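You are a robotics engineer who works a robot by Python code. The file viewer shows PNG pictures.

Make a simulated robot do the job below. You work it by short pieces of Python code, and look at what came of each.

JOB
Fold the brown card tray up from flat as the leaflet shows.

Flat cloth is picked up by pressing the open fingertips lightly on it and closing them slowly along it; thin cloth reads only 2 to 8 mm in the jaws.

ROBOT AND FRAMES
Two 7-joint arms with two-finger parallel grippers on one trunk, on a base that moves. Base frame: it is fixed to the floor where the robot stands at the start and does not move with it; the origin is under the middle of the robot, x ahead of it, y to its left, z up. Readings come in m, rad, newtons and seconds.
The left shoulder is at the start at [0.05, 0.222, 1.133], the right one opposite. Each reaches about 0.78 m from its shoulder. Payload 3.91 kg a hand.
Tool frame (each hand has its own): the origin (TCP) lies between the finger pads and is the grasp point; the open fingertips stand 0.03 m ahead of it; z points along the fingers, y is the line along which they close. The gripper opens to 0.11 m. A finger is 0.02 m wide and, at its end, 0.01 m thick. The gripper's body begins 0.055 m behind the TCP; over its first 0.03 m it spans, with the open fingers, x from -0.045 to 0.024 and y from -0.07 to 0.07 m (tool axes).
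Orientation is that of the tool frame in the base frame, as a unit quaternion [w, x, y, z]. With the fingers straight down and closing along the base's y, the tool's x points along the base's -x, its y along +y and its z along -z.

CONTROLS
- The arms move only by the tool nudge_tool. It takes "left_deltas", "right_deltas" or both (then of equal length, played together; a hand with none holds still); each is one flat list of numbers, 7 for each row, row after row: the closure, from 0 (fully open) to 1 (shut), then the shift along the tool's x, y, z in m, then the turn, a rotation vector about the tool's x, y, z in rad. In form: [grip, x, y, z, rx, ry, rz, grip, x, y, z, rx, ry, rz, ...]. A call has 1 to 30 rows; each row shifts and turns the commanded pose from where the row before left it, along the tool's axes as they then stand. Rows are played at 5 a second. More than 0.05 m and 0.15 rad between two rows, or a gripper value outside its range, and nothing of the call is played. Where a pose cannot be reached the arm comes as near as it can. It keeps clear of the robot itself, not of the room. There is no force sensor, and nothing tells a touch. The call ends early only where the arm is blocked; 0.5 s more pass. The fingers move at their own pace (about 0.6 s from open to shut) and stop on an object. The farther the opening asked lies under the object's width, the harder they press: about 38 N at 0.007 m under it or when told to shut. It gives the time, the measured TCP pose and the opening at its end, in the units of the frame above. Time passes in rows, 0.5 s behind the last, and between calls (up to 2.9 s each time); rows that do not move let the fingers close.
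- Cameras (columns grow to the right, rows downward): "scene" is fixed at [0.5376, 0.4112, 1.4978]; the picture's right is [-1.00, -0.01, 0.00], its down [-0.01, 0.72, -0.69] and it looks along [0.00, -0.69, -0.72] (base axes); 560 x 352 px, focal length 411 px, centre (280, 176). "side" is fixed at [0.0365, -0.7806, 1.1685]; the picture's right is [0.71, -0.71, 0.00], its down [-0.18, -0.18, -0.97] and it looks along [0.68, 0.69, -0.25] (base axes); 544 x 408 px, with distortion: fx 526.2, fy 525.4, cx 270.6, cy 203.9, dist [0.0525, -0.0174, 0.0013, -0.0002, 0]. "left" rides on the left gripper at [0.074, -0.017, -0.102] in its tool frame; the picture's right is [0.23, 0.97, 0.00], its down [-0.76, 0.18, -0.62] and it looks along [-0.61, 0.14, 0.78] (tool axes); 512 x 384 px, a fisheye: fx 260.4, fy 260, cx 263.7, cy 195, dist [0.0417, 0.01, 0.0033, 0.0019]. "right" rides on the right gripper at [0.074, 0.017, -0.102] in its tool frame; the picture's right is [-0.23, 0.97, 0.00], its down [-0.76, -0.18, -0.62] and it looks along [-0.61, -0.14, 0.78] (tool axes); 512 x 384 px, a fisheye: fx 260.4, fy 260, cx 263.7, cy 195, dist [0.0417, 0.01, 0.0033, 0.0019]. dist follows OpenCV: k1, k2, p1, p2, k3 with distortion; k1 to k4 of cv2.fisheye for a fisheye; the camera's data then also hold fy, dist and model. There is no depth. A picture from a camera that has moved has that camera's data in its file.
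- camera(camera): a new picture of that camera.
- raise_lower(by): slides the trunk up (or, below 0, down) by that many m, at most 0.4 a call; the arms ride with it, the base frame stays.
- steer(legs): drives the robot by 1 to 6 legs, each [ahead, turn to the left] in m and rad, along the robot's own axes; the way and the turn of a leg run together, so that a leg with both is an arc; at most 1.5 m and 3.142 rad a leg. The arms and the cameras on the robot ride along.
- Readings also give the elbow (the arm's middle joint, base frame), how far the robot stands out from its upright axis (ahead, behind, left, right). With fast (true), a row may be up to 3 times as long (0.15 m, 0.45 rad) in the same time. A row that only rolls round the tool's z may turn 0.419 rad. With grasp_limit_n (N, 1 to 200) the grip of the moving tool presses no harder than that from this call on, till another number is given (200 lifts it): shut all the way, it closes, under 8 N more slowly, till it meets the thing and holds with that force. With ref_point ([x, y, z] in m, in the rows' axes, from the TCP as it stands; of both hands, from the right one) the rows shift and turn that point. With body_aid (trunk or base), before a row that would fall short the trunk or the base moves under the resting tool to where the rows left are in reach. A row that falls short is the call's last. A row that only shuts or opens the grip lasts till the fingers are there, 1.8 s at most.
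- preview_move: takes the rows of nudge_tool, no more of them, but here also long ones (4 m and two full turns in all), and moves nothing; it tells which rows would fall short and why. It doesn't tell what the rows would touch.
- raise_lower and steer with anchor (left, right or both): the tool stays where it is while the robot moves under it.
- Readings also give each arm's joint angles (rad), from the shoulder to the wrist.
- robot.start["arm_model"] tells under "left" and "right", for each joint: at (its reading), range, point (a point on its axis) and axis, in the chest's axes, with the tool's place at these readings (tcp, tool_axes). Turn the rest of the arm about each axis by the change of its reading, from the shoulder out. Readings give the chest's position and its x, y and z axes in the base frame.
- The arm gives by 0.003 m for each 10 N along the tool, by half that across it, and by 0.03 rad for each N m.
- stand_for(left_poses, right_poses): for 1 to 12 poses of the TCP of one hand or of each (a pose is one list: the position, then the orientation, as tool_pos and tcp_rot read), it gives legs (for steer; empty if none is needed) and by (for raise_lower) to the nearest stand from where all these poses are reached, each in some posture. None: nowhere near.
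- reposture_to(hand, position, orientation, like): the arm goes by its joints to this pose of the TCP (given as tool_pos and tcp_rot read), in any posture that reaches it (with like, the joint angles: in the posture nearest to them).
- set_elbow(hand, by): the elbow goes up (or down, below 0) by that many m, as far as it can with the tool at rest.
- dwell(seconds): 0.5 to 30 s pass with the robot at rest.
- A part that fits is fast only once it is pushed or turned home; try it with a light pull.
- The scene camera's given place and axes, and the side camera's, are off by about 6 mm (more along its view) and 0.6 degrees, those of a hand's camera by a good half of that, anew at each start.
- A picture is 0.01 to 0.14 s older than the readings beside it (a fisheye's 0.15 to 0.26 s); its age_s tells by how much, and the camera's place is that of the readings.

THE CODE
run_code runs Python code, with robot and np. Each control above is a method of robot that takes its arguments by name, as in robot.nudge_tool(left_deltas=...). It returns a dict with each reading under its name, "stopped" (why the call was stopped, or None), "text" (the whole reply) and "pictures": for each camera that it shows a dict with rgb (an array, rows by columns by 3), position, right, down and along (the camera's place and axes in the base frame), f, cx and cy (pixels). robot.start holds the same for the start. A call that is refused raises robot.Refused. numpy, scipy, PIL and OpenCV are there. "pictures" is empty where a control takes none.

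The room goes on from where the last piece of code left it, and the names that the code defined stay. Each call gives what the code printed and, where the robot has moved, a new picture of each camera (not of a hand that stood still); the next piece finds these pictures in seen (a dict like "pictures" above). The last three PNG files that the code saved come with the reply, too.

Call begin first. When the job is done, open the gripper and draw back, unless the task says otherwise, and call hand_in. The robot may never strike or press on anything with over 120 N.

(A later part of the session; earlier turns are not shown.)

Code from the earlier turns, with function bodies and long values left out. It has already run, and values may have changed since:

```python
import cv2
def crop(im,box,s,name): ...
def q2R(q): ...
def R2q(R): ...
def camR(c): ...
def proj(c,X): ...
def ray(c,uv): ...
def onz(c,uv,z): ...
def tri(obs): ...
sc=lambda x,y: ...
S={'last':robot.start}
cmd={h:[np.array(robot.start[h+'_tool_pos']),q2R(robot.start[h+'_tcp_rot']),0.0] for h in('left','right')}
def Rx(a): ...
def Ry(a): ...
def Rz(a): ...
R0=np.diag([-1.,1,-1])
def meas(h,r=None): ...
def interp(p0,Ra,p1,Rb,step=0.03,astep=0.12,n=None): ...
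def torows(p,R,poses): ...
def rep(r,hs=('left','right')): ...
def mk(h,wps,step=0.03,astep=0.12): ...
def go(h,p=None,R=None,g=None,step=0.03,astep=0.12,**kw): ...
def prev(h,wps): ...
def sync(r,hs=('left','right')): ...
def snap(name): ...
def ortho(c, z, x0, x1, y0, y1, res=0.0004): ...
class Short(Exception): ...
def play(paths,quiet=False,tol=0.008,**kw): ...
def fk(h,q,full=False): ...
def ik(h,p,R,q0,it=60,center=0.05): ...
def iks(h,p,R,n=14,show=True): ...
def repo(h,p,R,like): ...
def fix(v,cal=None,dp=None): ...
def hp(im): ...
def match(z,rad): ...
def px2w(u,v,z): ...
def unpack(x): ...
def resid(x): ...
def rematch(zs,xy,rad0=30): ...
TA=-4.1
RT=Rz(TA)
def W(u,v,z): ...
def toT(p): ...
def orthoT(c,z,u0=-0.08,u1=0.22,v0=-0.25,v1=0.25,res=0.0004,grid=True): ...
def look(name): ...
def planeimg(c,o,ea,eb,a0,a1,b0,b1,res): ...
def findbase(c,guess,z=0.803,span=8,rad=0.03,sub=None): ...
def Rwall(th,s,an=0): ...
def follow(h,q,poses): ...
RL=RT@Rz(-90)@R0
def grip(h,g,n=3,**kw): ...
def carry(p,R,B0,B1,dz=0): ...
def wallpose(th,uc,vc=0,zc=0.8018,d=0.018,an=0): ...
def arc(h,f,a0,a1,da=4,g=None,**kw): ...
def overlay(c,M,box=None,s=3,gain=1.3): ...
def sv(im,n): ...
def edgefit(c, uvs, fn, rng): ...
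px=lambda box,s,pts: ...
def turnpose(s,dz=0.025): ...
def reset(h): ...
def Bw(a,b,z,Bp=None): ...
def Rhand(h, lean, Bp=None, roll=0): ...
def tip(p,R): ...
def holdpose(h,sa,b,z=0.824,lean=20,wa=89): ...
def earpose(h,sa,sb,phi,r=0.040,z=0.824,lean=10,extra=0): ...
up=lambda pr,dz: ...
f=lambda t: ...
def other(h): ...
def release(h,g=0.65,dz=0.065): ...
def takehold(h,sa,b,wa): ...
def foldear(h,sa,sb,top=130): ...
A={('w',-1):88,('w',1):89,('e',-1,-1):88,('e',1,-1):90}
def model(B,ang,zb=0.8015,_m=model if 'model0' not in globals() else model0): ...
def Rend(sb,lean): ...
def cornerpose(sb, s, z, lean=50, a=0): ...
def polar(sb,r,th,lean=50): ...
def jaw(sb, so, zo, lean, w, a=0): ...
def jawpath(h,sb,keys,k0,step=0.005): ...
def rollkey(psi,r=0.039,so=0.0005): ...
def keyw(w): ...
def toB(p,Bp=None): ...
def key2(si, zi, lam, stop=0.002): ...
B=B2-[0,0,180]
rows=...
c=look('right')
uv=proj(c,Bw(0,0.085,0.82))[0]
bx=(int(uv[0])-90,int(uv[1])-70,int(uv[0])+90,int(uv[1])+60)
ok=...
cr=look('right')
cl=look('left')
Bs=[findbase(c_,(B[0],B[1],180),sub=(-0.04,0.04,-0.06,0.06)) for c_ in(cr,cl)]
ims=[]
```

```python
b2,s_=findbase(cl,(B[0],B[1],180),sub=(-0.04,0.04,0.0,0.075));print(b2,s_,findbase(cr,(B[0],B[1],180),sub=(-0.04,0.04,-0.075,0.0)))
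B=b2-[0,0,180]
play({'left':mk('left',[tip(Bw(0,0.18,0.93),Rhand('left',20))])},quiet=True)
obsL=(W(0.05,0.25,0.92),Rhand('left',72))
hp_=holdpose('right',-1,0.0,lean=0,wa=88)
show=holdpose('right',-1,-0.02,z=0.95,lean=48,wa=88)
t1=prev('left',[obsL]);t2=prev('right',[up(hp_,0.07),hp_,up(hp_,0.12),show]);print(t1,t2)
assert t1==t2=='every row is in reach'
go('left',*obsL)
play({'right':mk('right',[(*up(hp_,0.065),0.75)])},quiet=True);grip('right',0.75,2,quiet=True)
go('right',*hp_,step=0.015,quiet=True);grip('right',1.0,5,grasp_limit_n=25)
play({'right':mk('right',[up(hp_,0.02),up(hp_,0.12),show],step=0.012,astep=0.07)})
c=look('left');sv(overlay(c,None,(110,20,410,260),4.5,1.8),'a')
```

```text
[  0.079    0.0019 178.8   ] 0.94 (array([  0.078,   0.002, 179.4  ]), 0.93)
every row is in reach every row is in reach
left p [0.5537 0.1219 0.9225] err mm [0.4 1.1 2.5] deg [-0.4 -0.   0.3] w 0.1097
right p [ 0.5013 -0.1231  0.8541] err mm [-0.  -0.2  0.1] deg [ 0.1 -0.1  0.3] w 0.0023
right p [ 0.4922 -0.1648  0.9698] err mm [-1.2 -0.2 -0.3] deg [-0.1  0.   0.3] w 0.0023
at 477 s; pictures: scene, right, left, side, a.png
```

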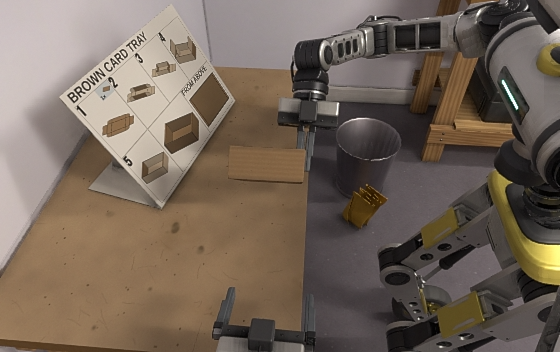

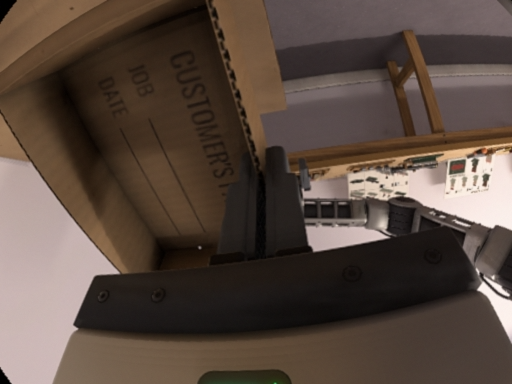

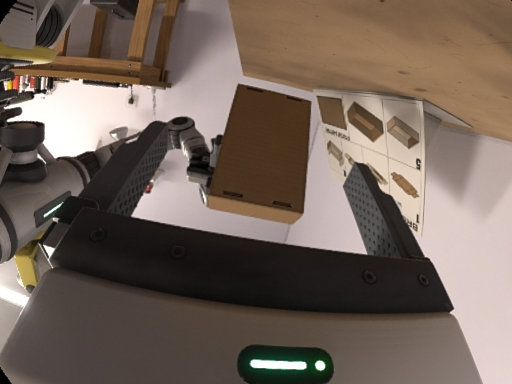

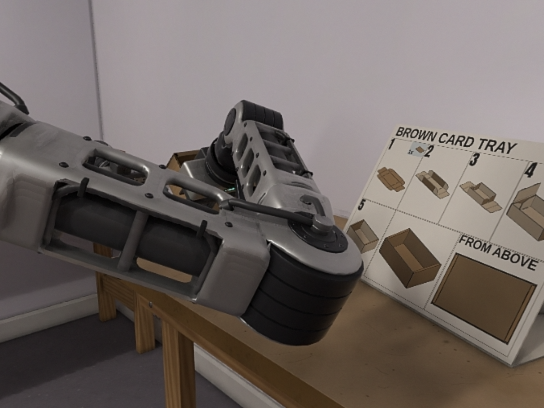

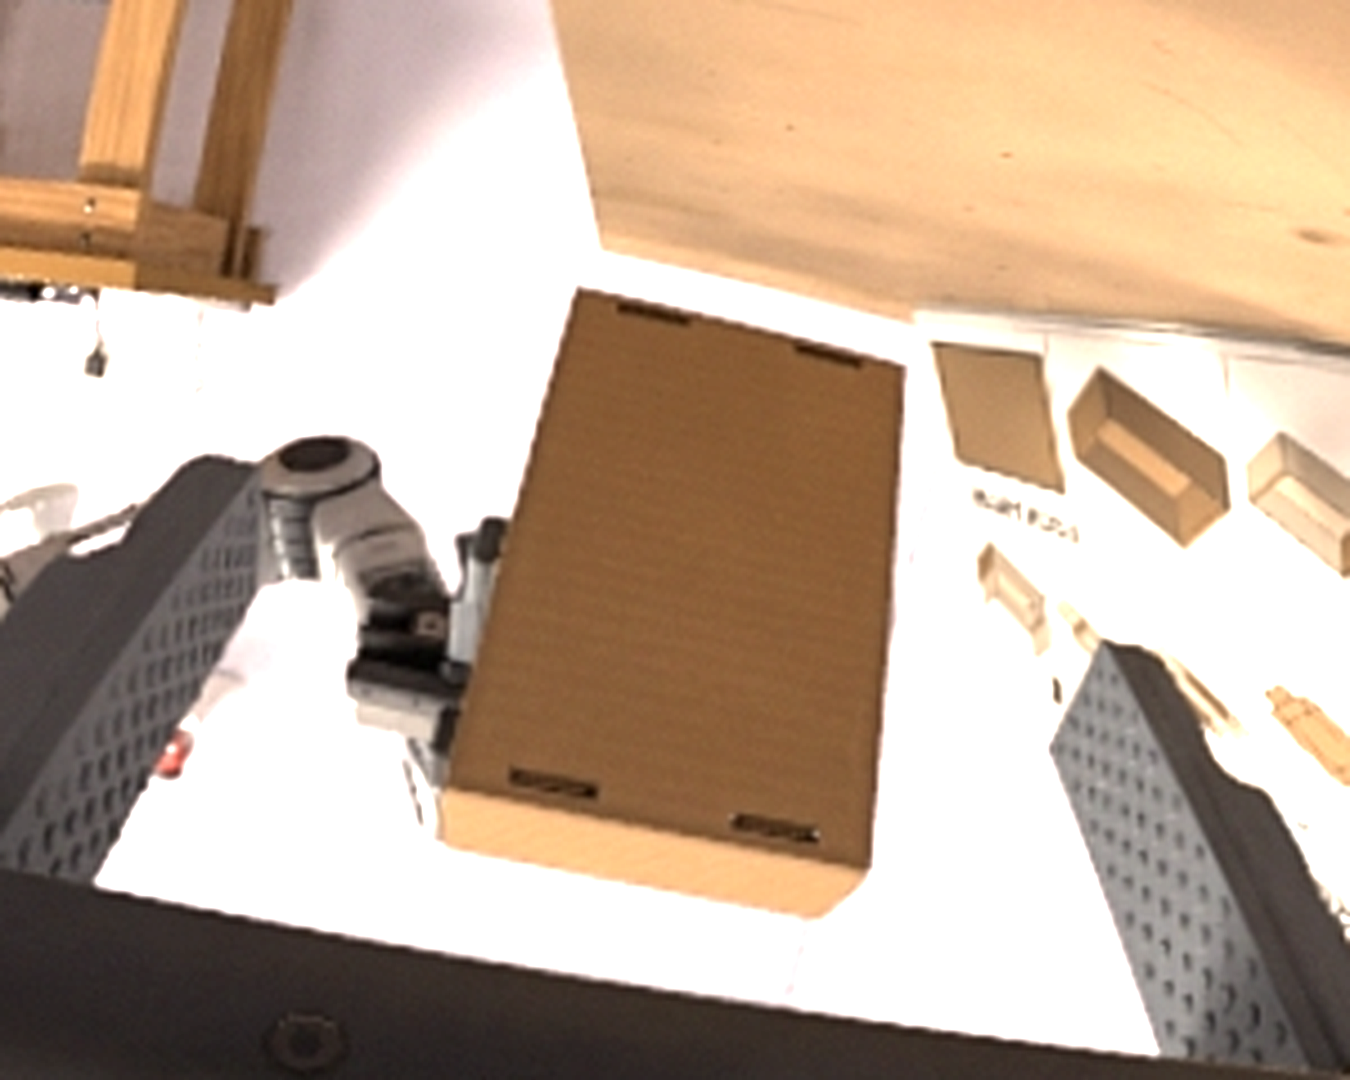

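```python
go('left',W(0.06,0.13,0.955),Rhand('left',76),step=0.015)
c=look('left')
pt,Rt=meas('right');Rrel=Rt@hp_[1].T
def held(a,b,z): return pt+Rrel@(Bw(a,b,z)-hp_[0])
ims=[]
for sb in(1,-1):
    o=held(0,0,0.800);eb=(held(0,1,0.8)-o)*sb;ea=held(1,0,0.8)-o
    ims.append(np.clip(planeimg(c,o,eb,ea,0.07,0.11,-0.075,0.075,0.00012)*2.3,0,255).astype(np.uint8))
sv(np.vstack(ims),'a');sv(overlay(c,None,(110,20,410,260),4.5,1.8),'b')
```

```text
left p [0.5564 0.0009 0.956 ] err mm [1.7 0.5 1. ] deg [ 0.1 -0.2  0.1] w 0.1097
at 479 s; pictures: scene, left, side, a.png, b.png
```

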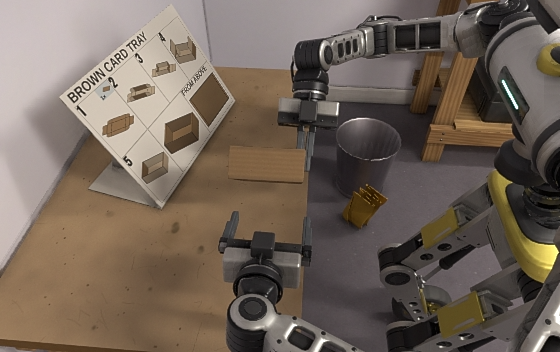

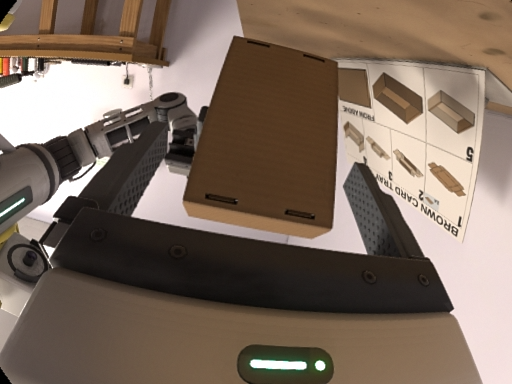

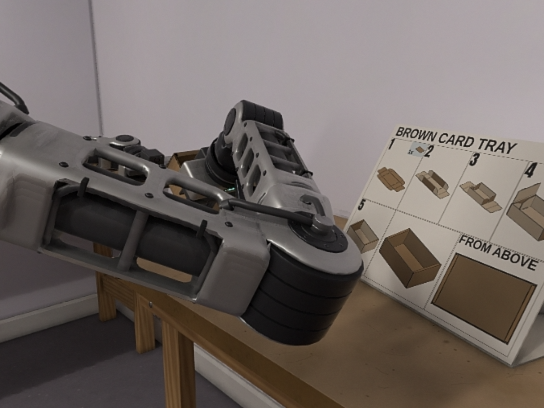

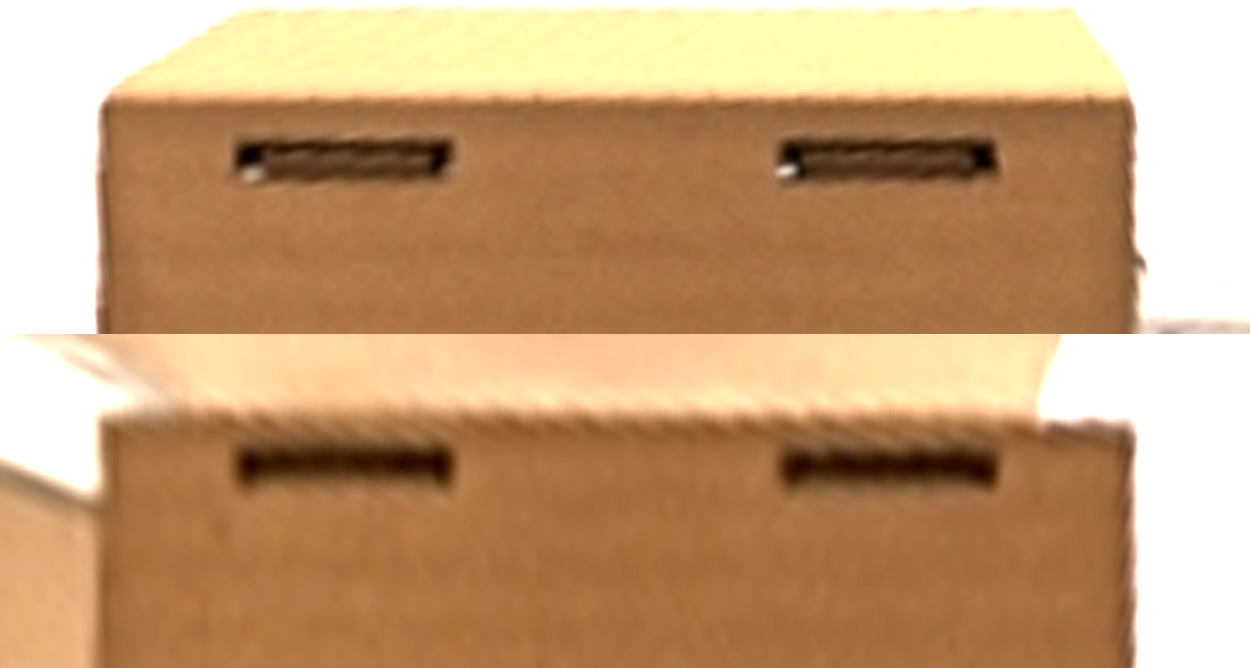

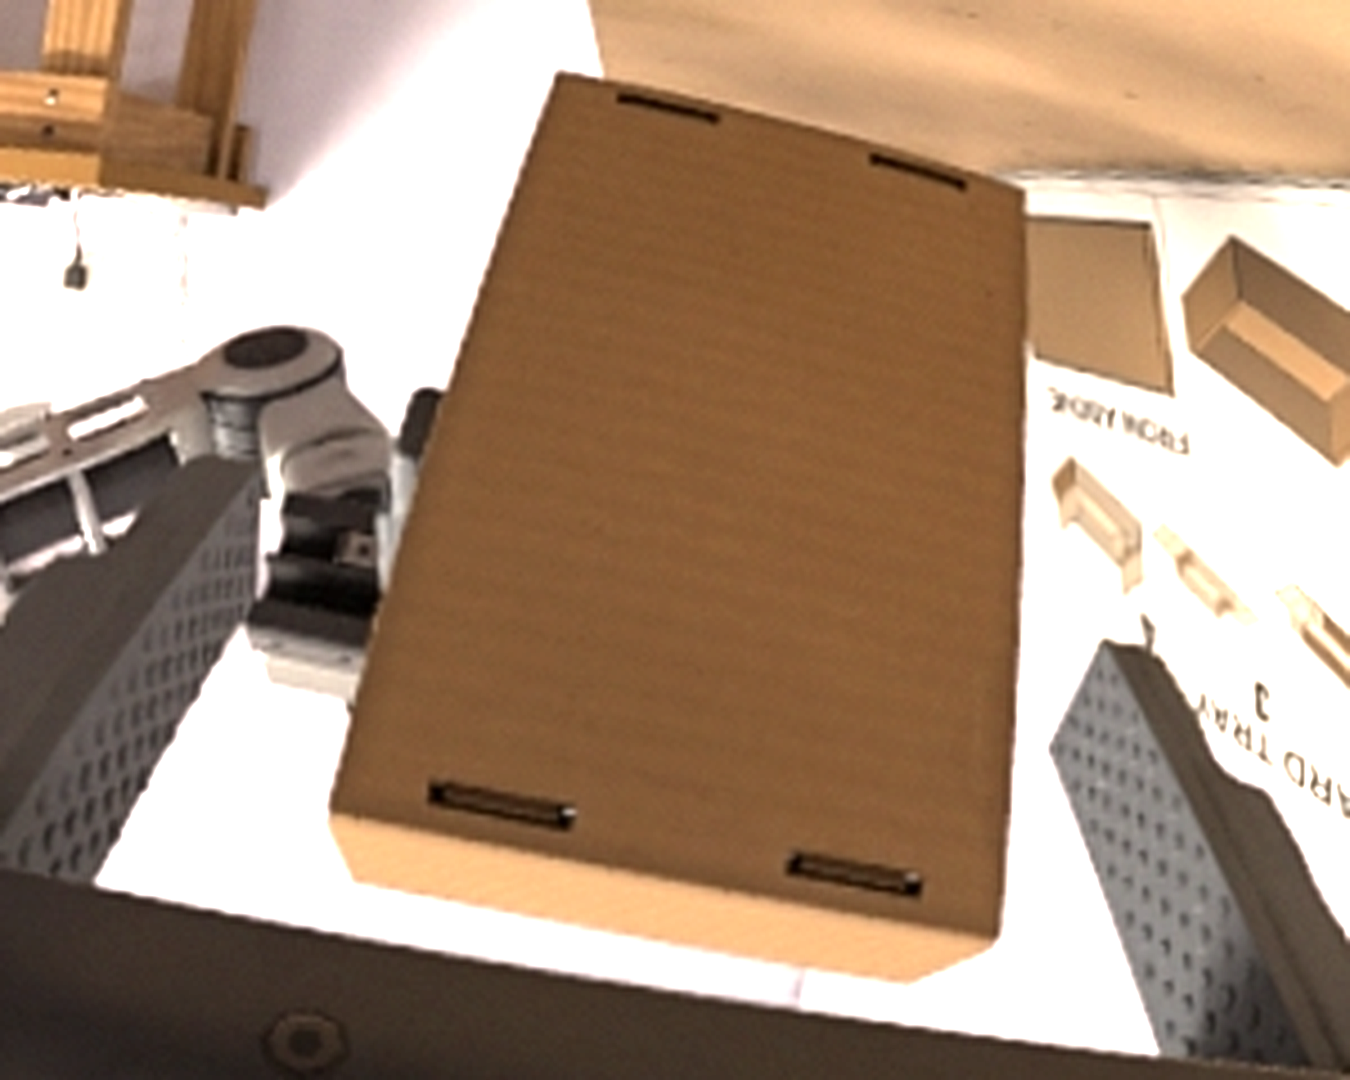

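```python
show2=holdpose('right',-1,-0.02,z=1.06,lean=55,wa=88)
o2=(W(0.06,0.05,0.96),Rhand('left',76))
t2=prev('right',[show2]);print(t2);assert t2=='every row is in reach'
go('right',*show2,step=0.012,astep=0.07);go('left',*o2,step=0.015)
c=look('left');pt,Rt=meas('right');Rrel=Rt@hp_[1].T
o=held(0,0,0.800);eb=-(held(0,1,0.8)-o);ea=held(1,0,0.8)-o
sv(np.clip(planeimg(c,o,eb,ea,0.07,0.11,-0.075,0.075,0.00012)*2.3,0,255).astype(np.uint8),'a')
```

```text
every row is in reach
right p [ 0.4882 -0.1664  1.0777] err mm [-1.2  0.1  0.5] deg [ 0.   0.2 -0.1] w 0.0023
left p [ 0.549  -0.0802  0.9605] err mm [-0.  -0.8  0.5] deg [ 0.1 -0.2  0.1] w 0.1097
at 484 s; pictures: scene, right, left, side, a.png
```

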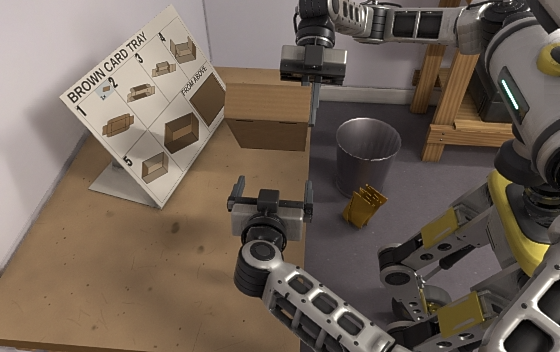

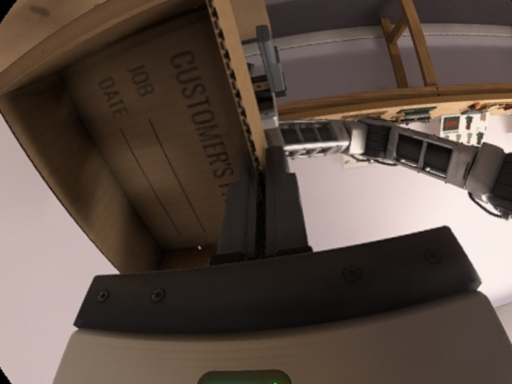

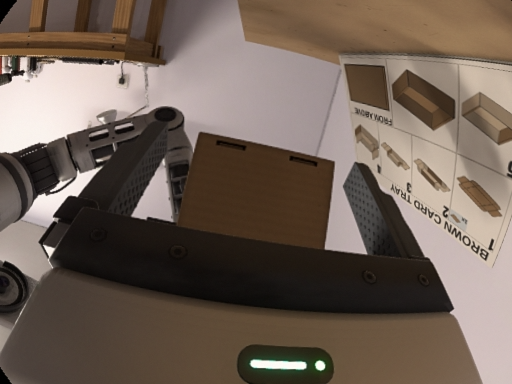

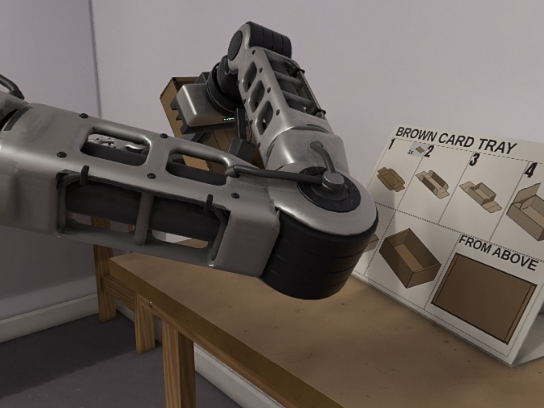

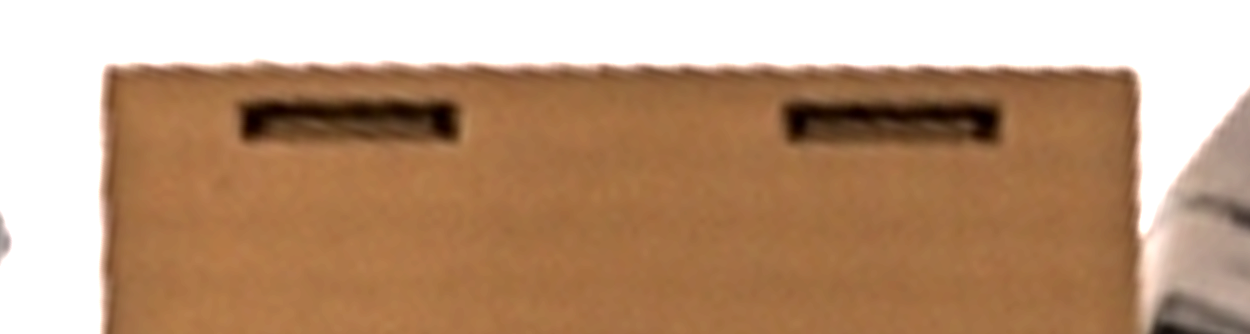

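```python
play({'left':mk('left',[(W(0.05,0.25,0.95),Rhand('left',70)),(W(-0.02,0.32,1.02),RL)])})
go('right',*up(hp_,0.10),step=0.015,astep=0.08,quiet=True)
def tp2(s,dz): return carry(hp_[0],hp_[1],B,(B[0]+(0.090-B[0])*s,B[1]-0.015*s,B[2]-180*s),dz)
t=prev('right',[tp2(s,0.04) for s in np.linspace(0,1,10)]+[tp2(1,0)]);print(t);assert t=='every row is in reach'
go('right',*tp2(0,0.04),step=0.015,quiet=True)
arc('right',lambda t:tp2(t/180,0.04),0,180,da=6)
go('right',*tp2(1,0.006),step=0.008,quiet=True);go('right',*tp2(1,0.0003),step=0.002)
grip('right',0.65,4)
go('right',cmd['right'][0]+[-0.003,0,0.07],step=0.012)
```

```text
left p [0.4881 0.1953 1.0216] err mm [-0.4 -0.3  1.6] deg [-0.  -0.3  0. ] w 0.1097
every row is in reach
right p [ 0.6372 -0.1503  0.895 ] err mm [-0.5  0.   1. ] deg [ 0.1  0.3 -0.1] w 0.0023
right p [ 0.6383 -0.1506  0.8553] err mm [ 0.6 -0.3  1. ] deg [0.1 0.1 0. ] w 0.0023
right p [ 0.6384 -0.1506  0.8553] err mm [ 0.7 -0.3  1. ] deg [-0.1  0.1  0. ] w 0.0385
right p [ 0.6363 -0.1506  0.9251] err mm [ 1.6 -0.3  0.8] deg [-0.1  0.1  0. ] w 0.0385
at 503 s; pictures: scene, right, left, side
```

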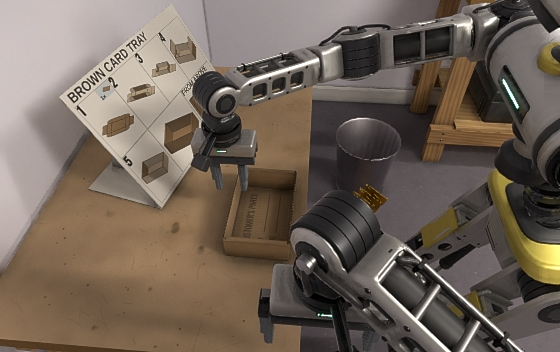

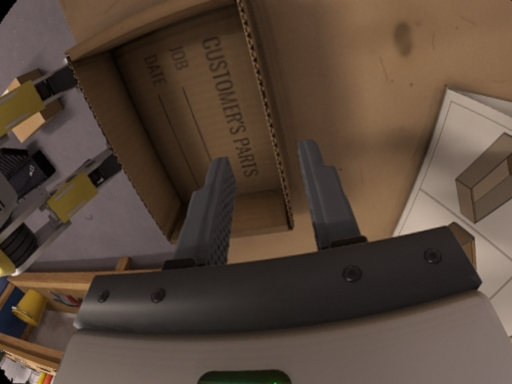

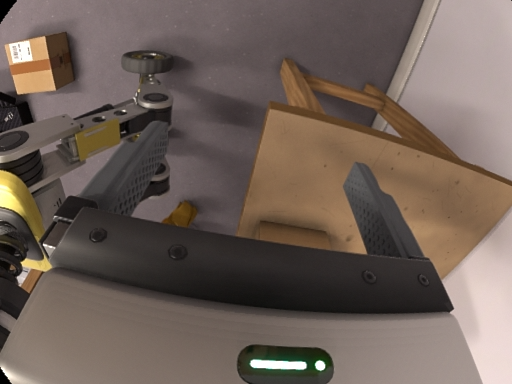

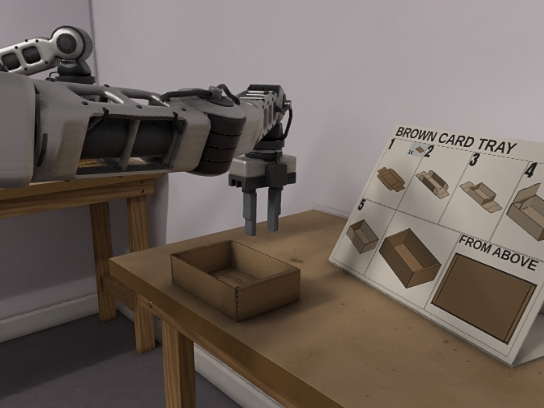

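```python
go('right',W(0.08,-0.02,0.97),RT@R0,0.0,quiet=True)
S['last']=robot.dwell(seconds=20)
c=look('right');Bf,s_=findbase(c,(0.09,-0.013,0),sub=(-0.04,0.04,-0.06,0.06));print(Bf,s_)
Af={k:90 for k in A}
sv(overlay(c,model(Bf,Af),(100,0,440,240),4,1.6),'a')
play({'right':mk('right',[(W(-0.08,-0.25,1.05),RT@R0)]),'left':mk('left',[(W(-0.07,0.33,1.03),RL,0.0)])})
sv(overlay(look('scene'),None,(40,0,340,300),3.5),'b');sv(overlay(look('side'),None,(150,200,330,340),6,1.5),'c')
```

```text
[ 0.0895 -0.012  -1.2   ] 0.95
right p [ 0.3885 -0.368   1.0501] err mm [0.6 0.6 0.1] deg [ 0.2 -0.2 -0. ] w 0.1101
left p [0.4407 0.2097 1.0312] err mm [1.3 0.5 1.2] deg [-0.  -0.2 -0. ] w 0.1097
at 529 s; pictures: scene, right, left, side, a.png, b.png, c.png
```

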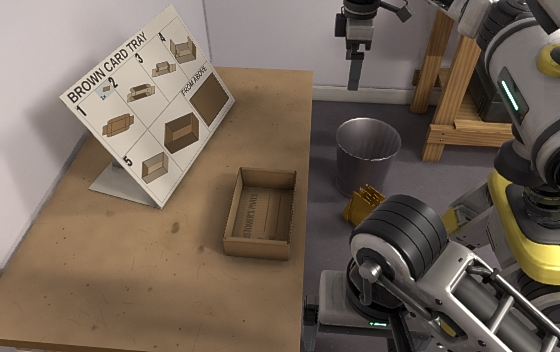

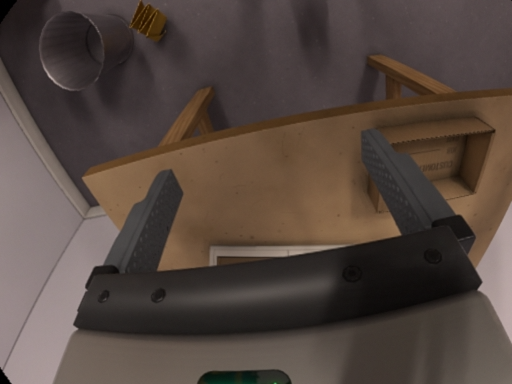

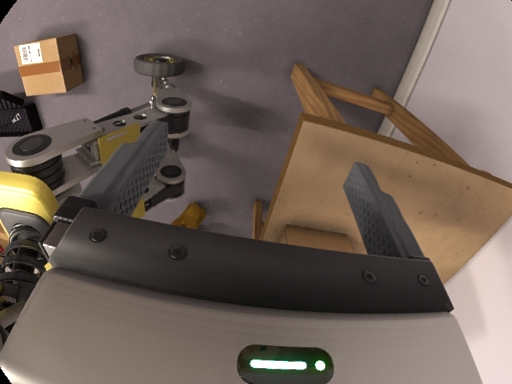

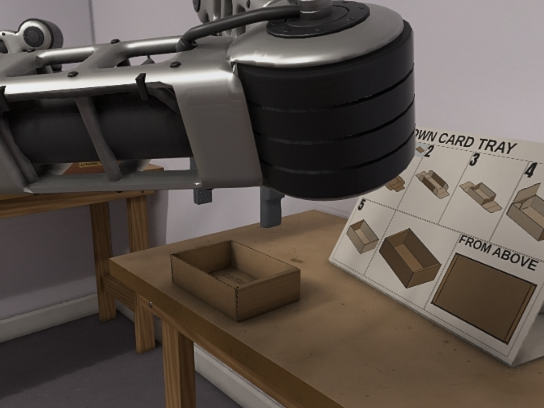

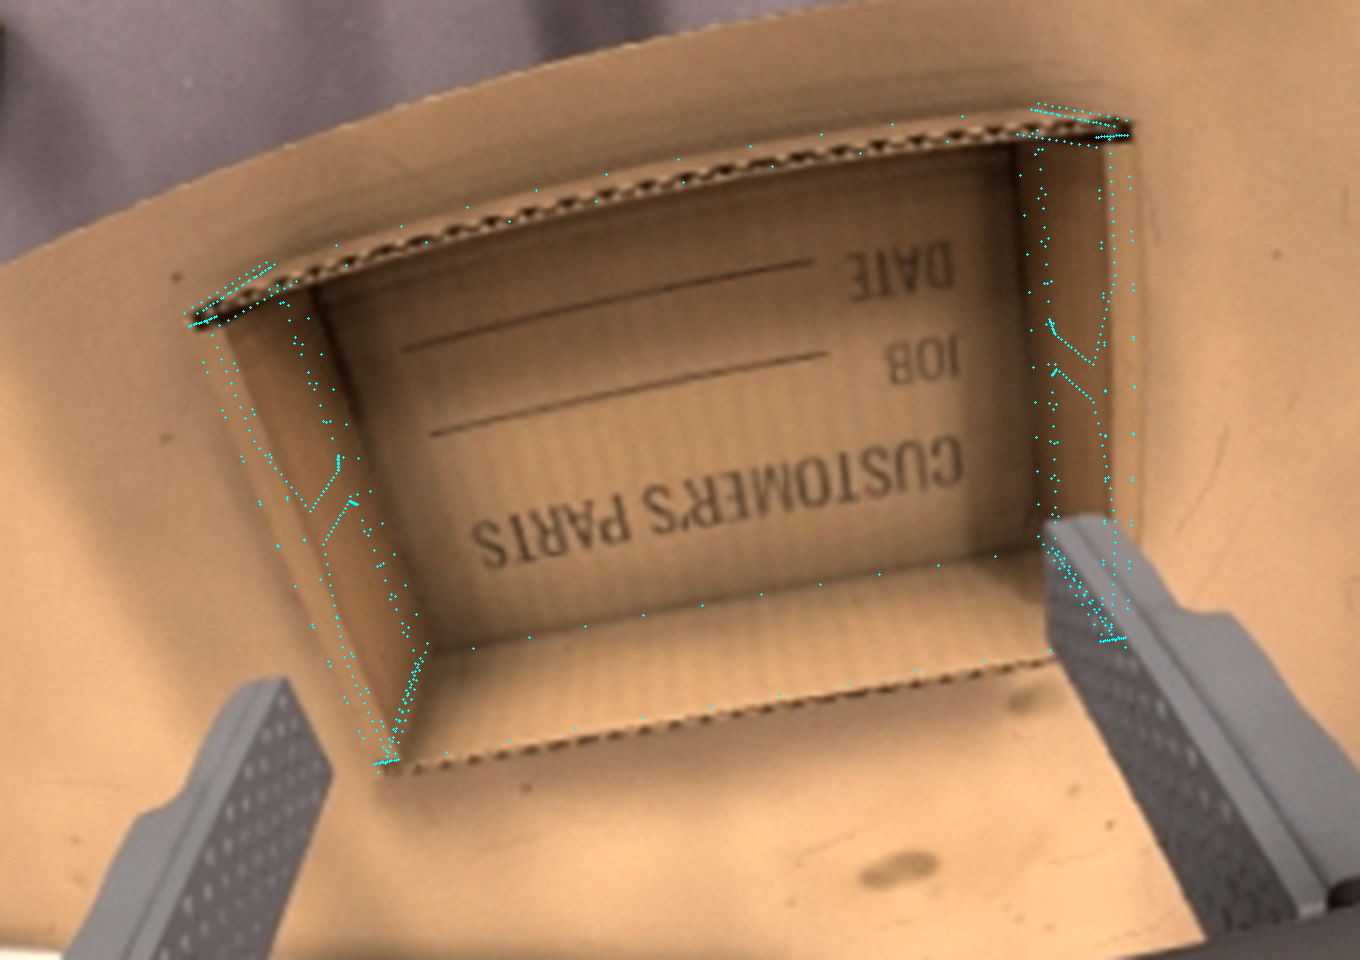

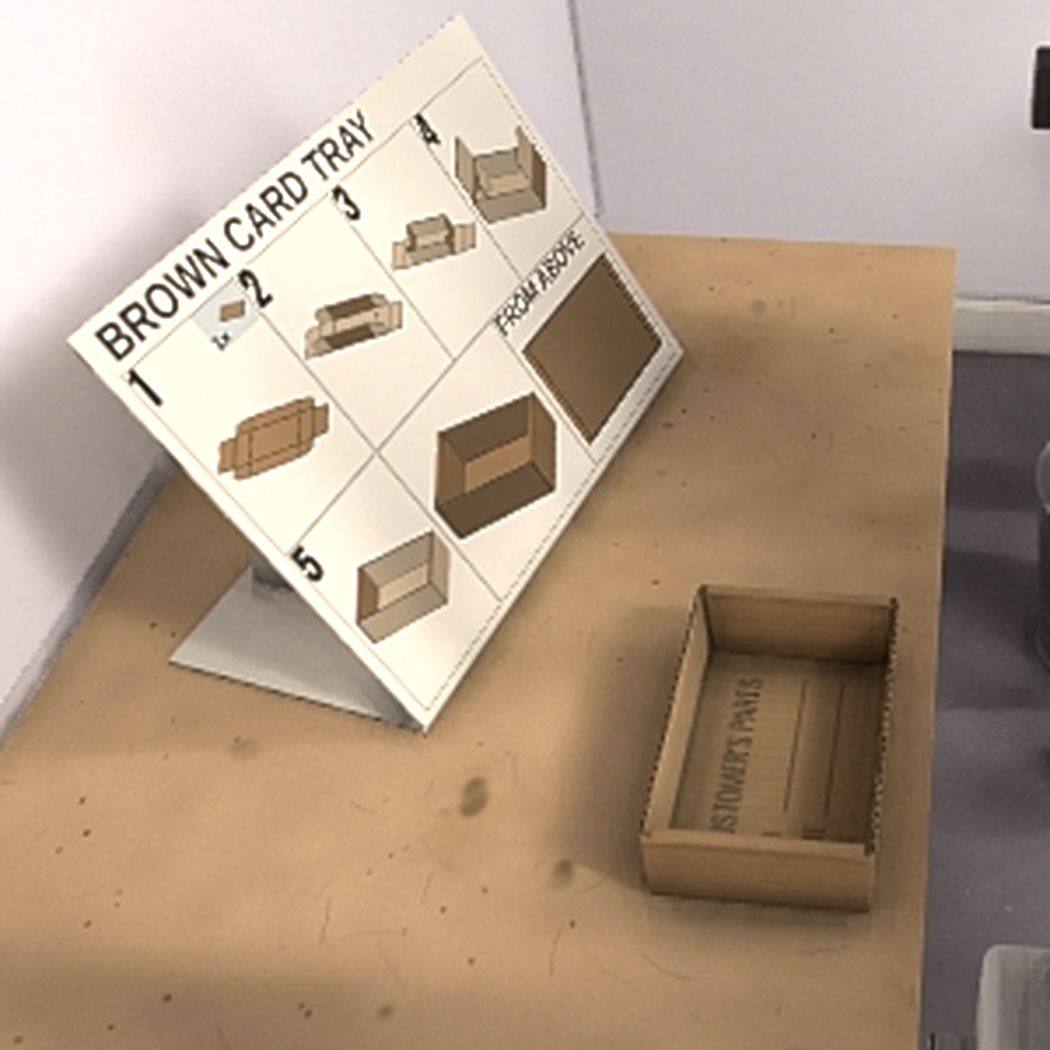

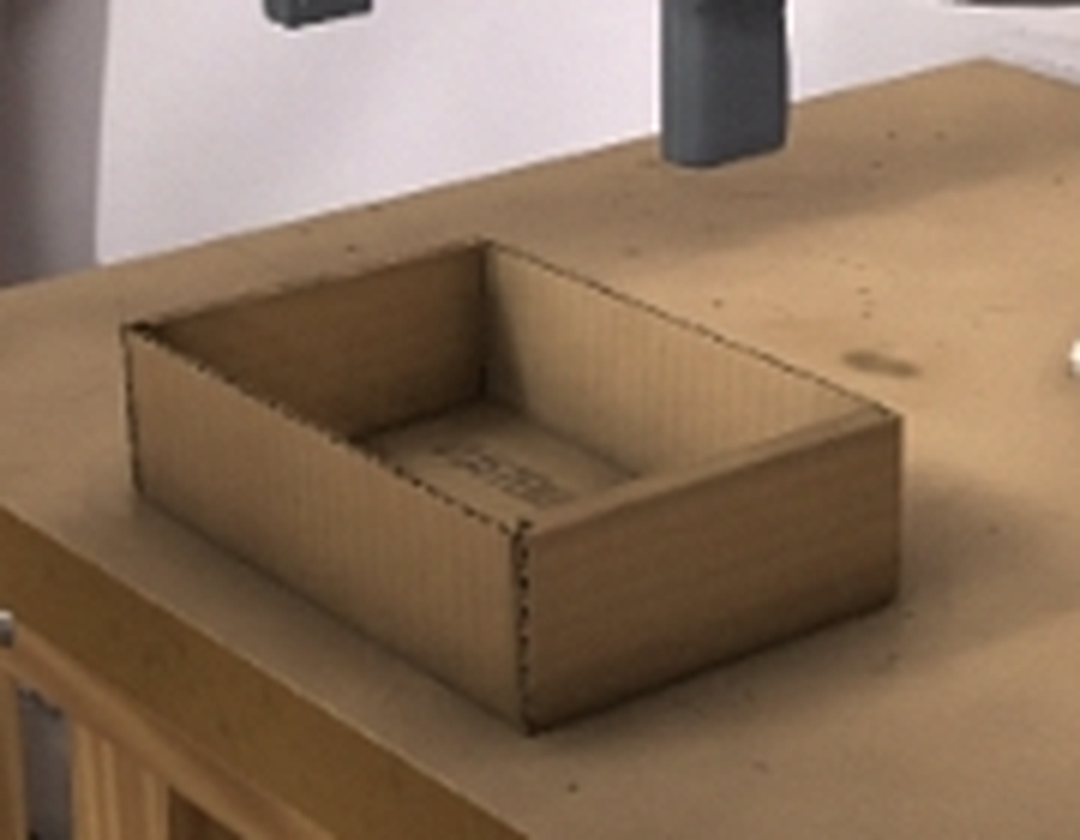

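Request:
hand_in()

```text
Handed in.
```

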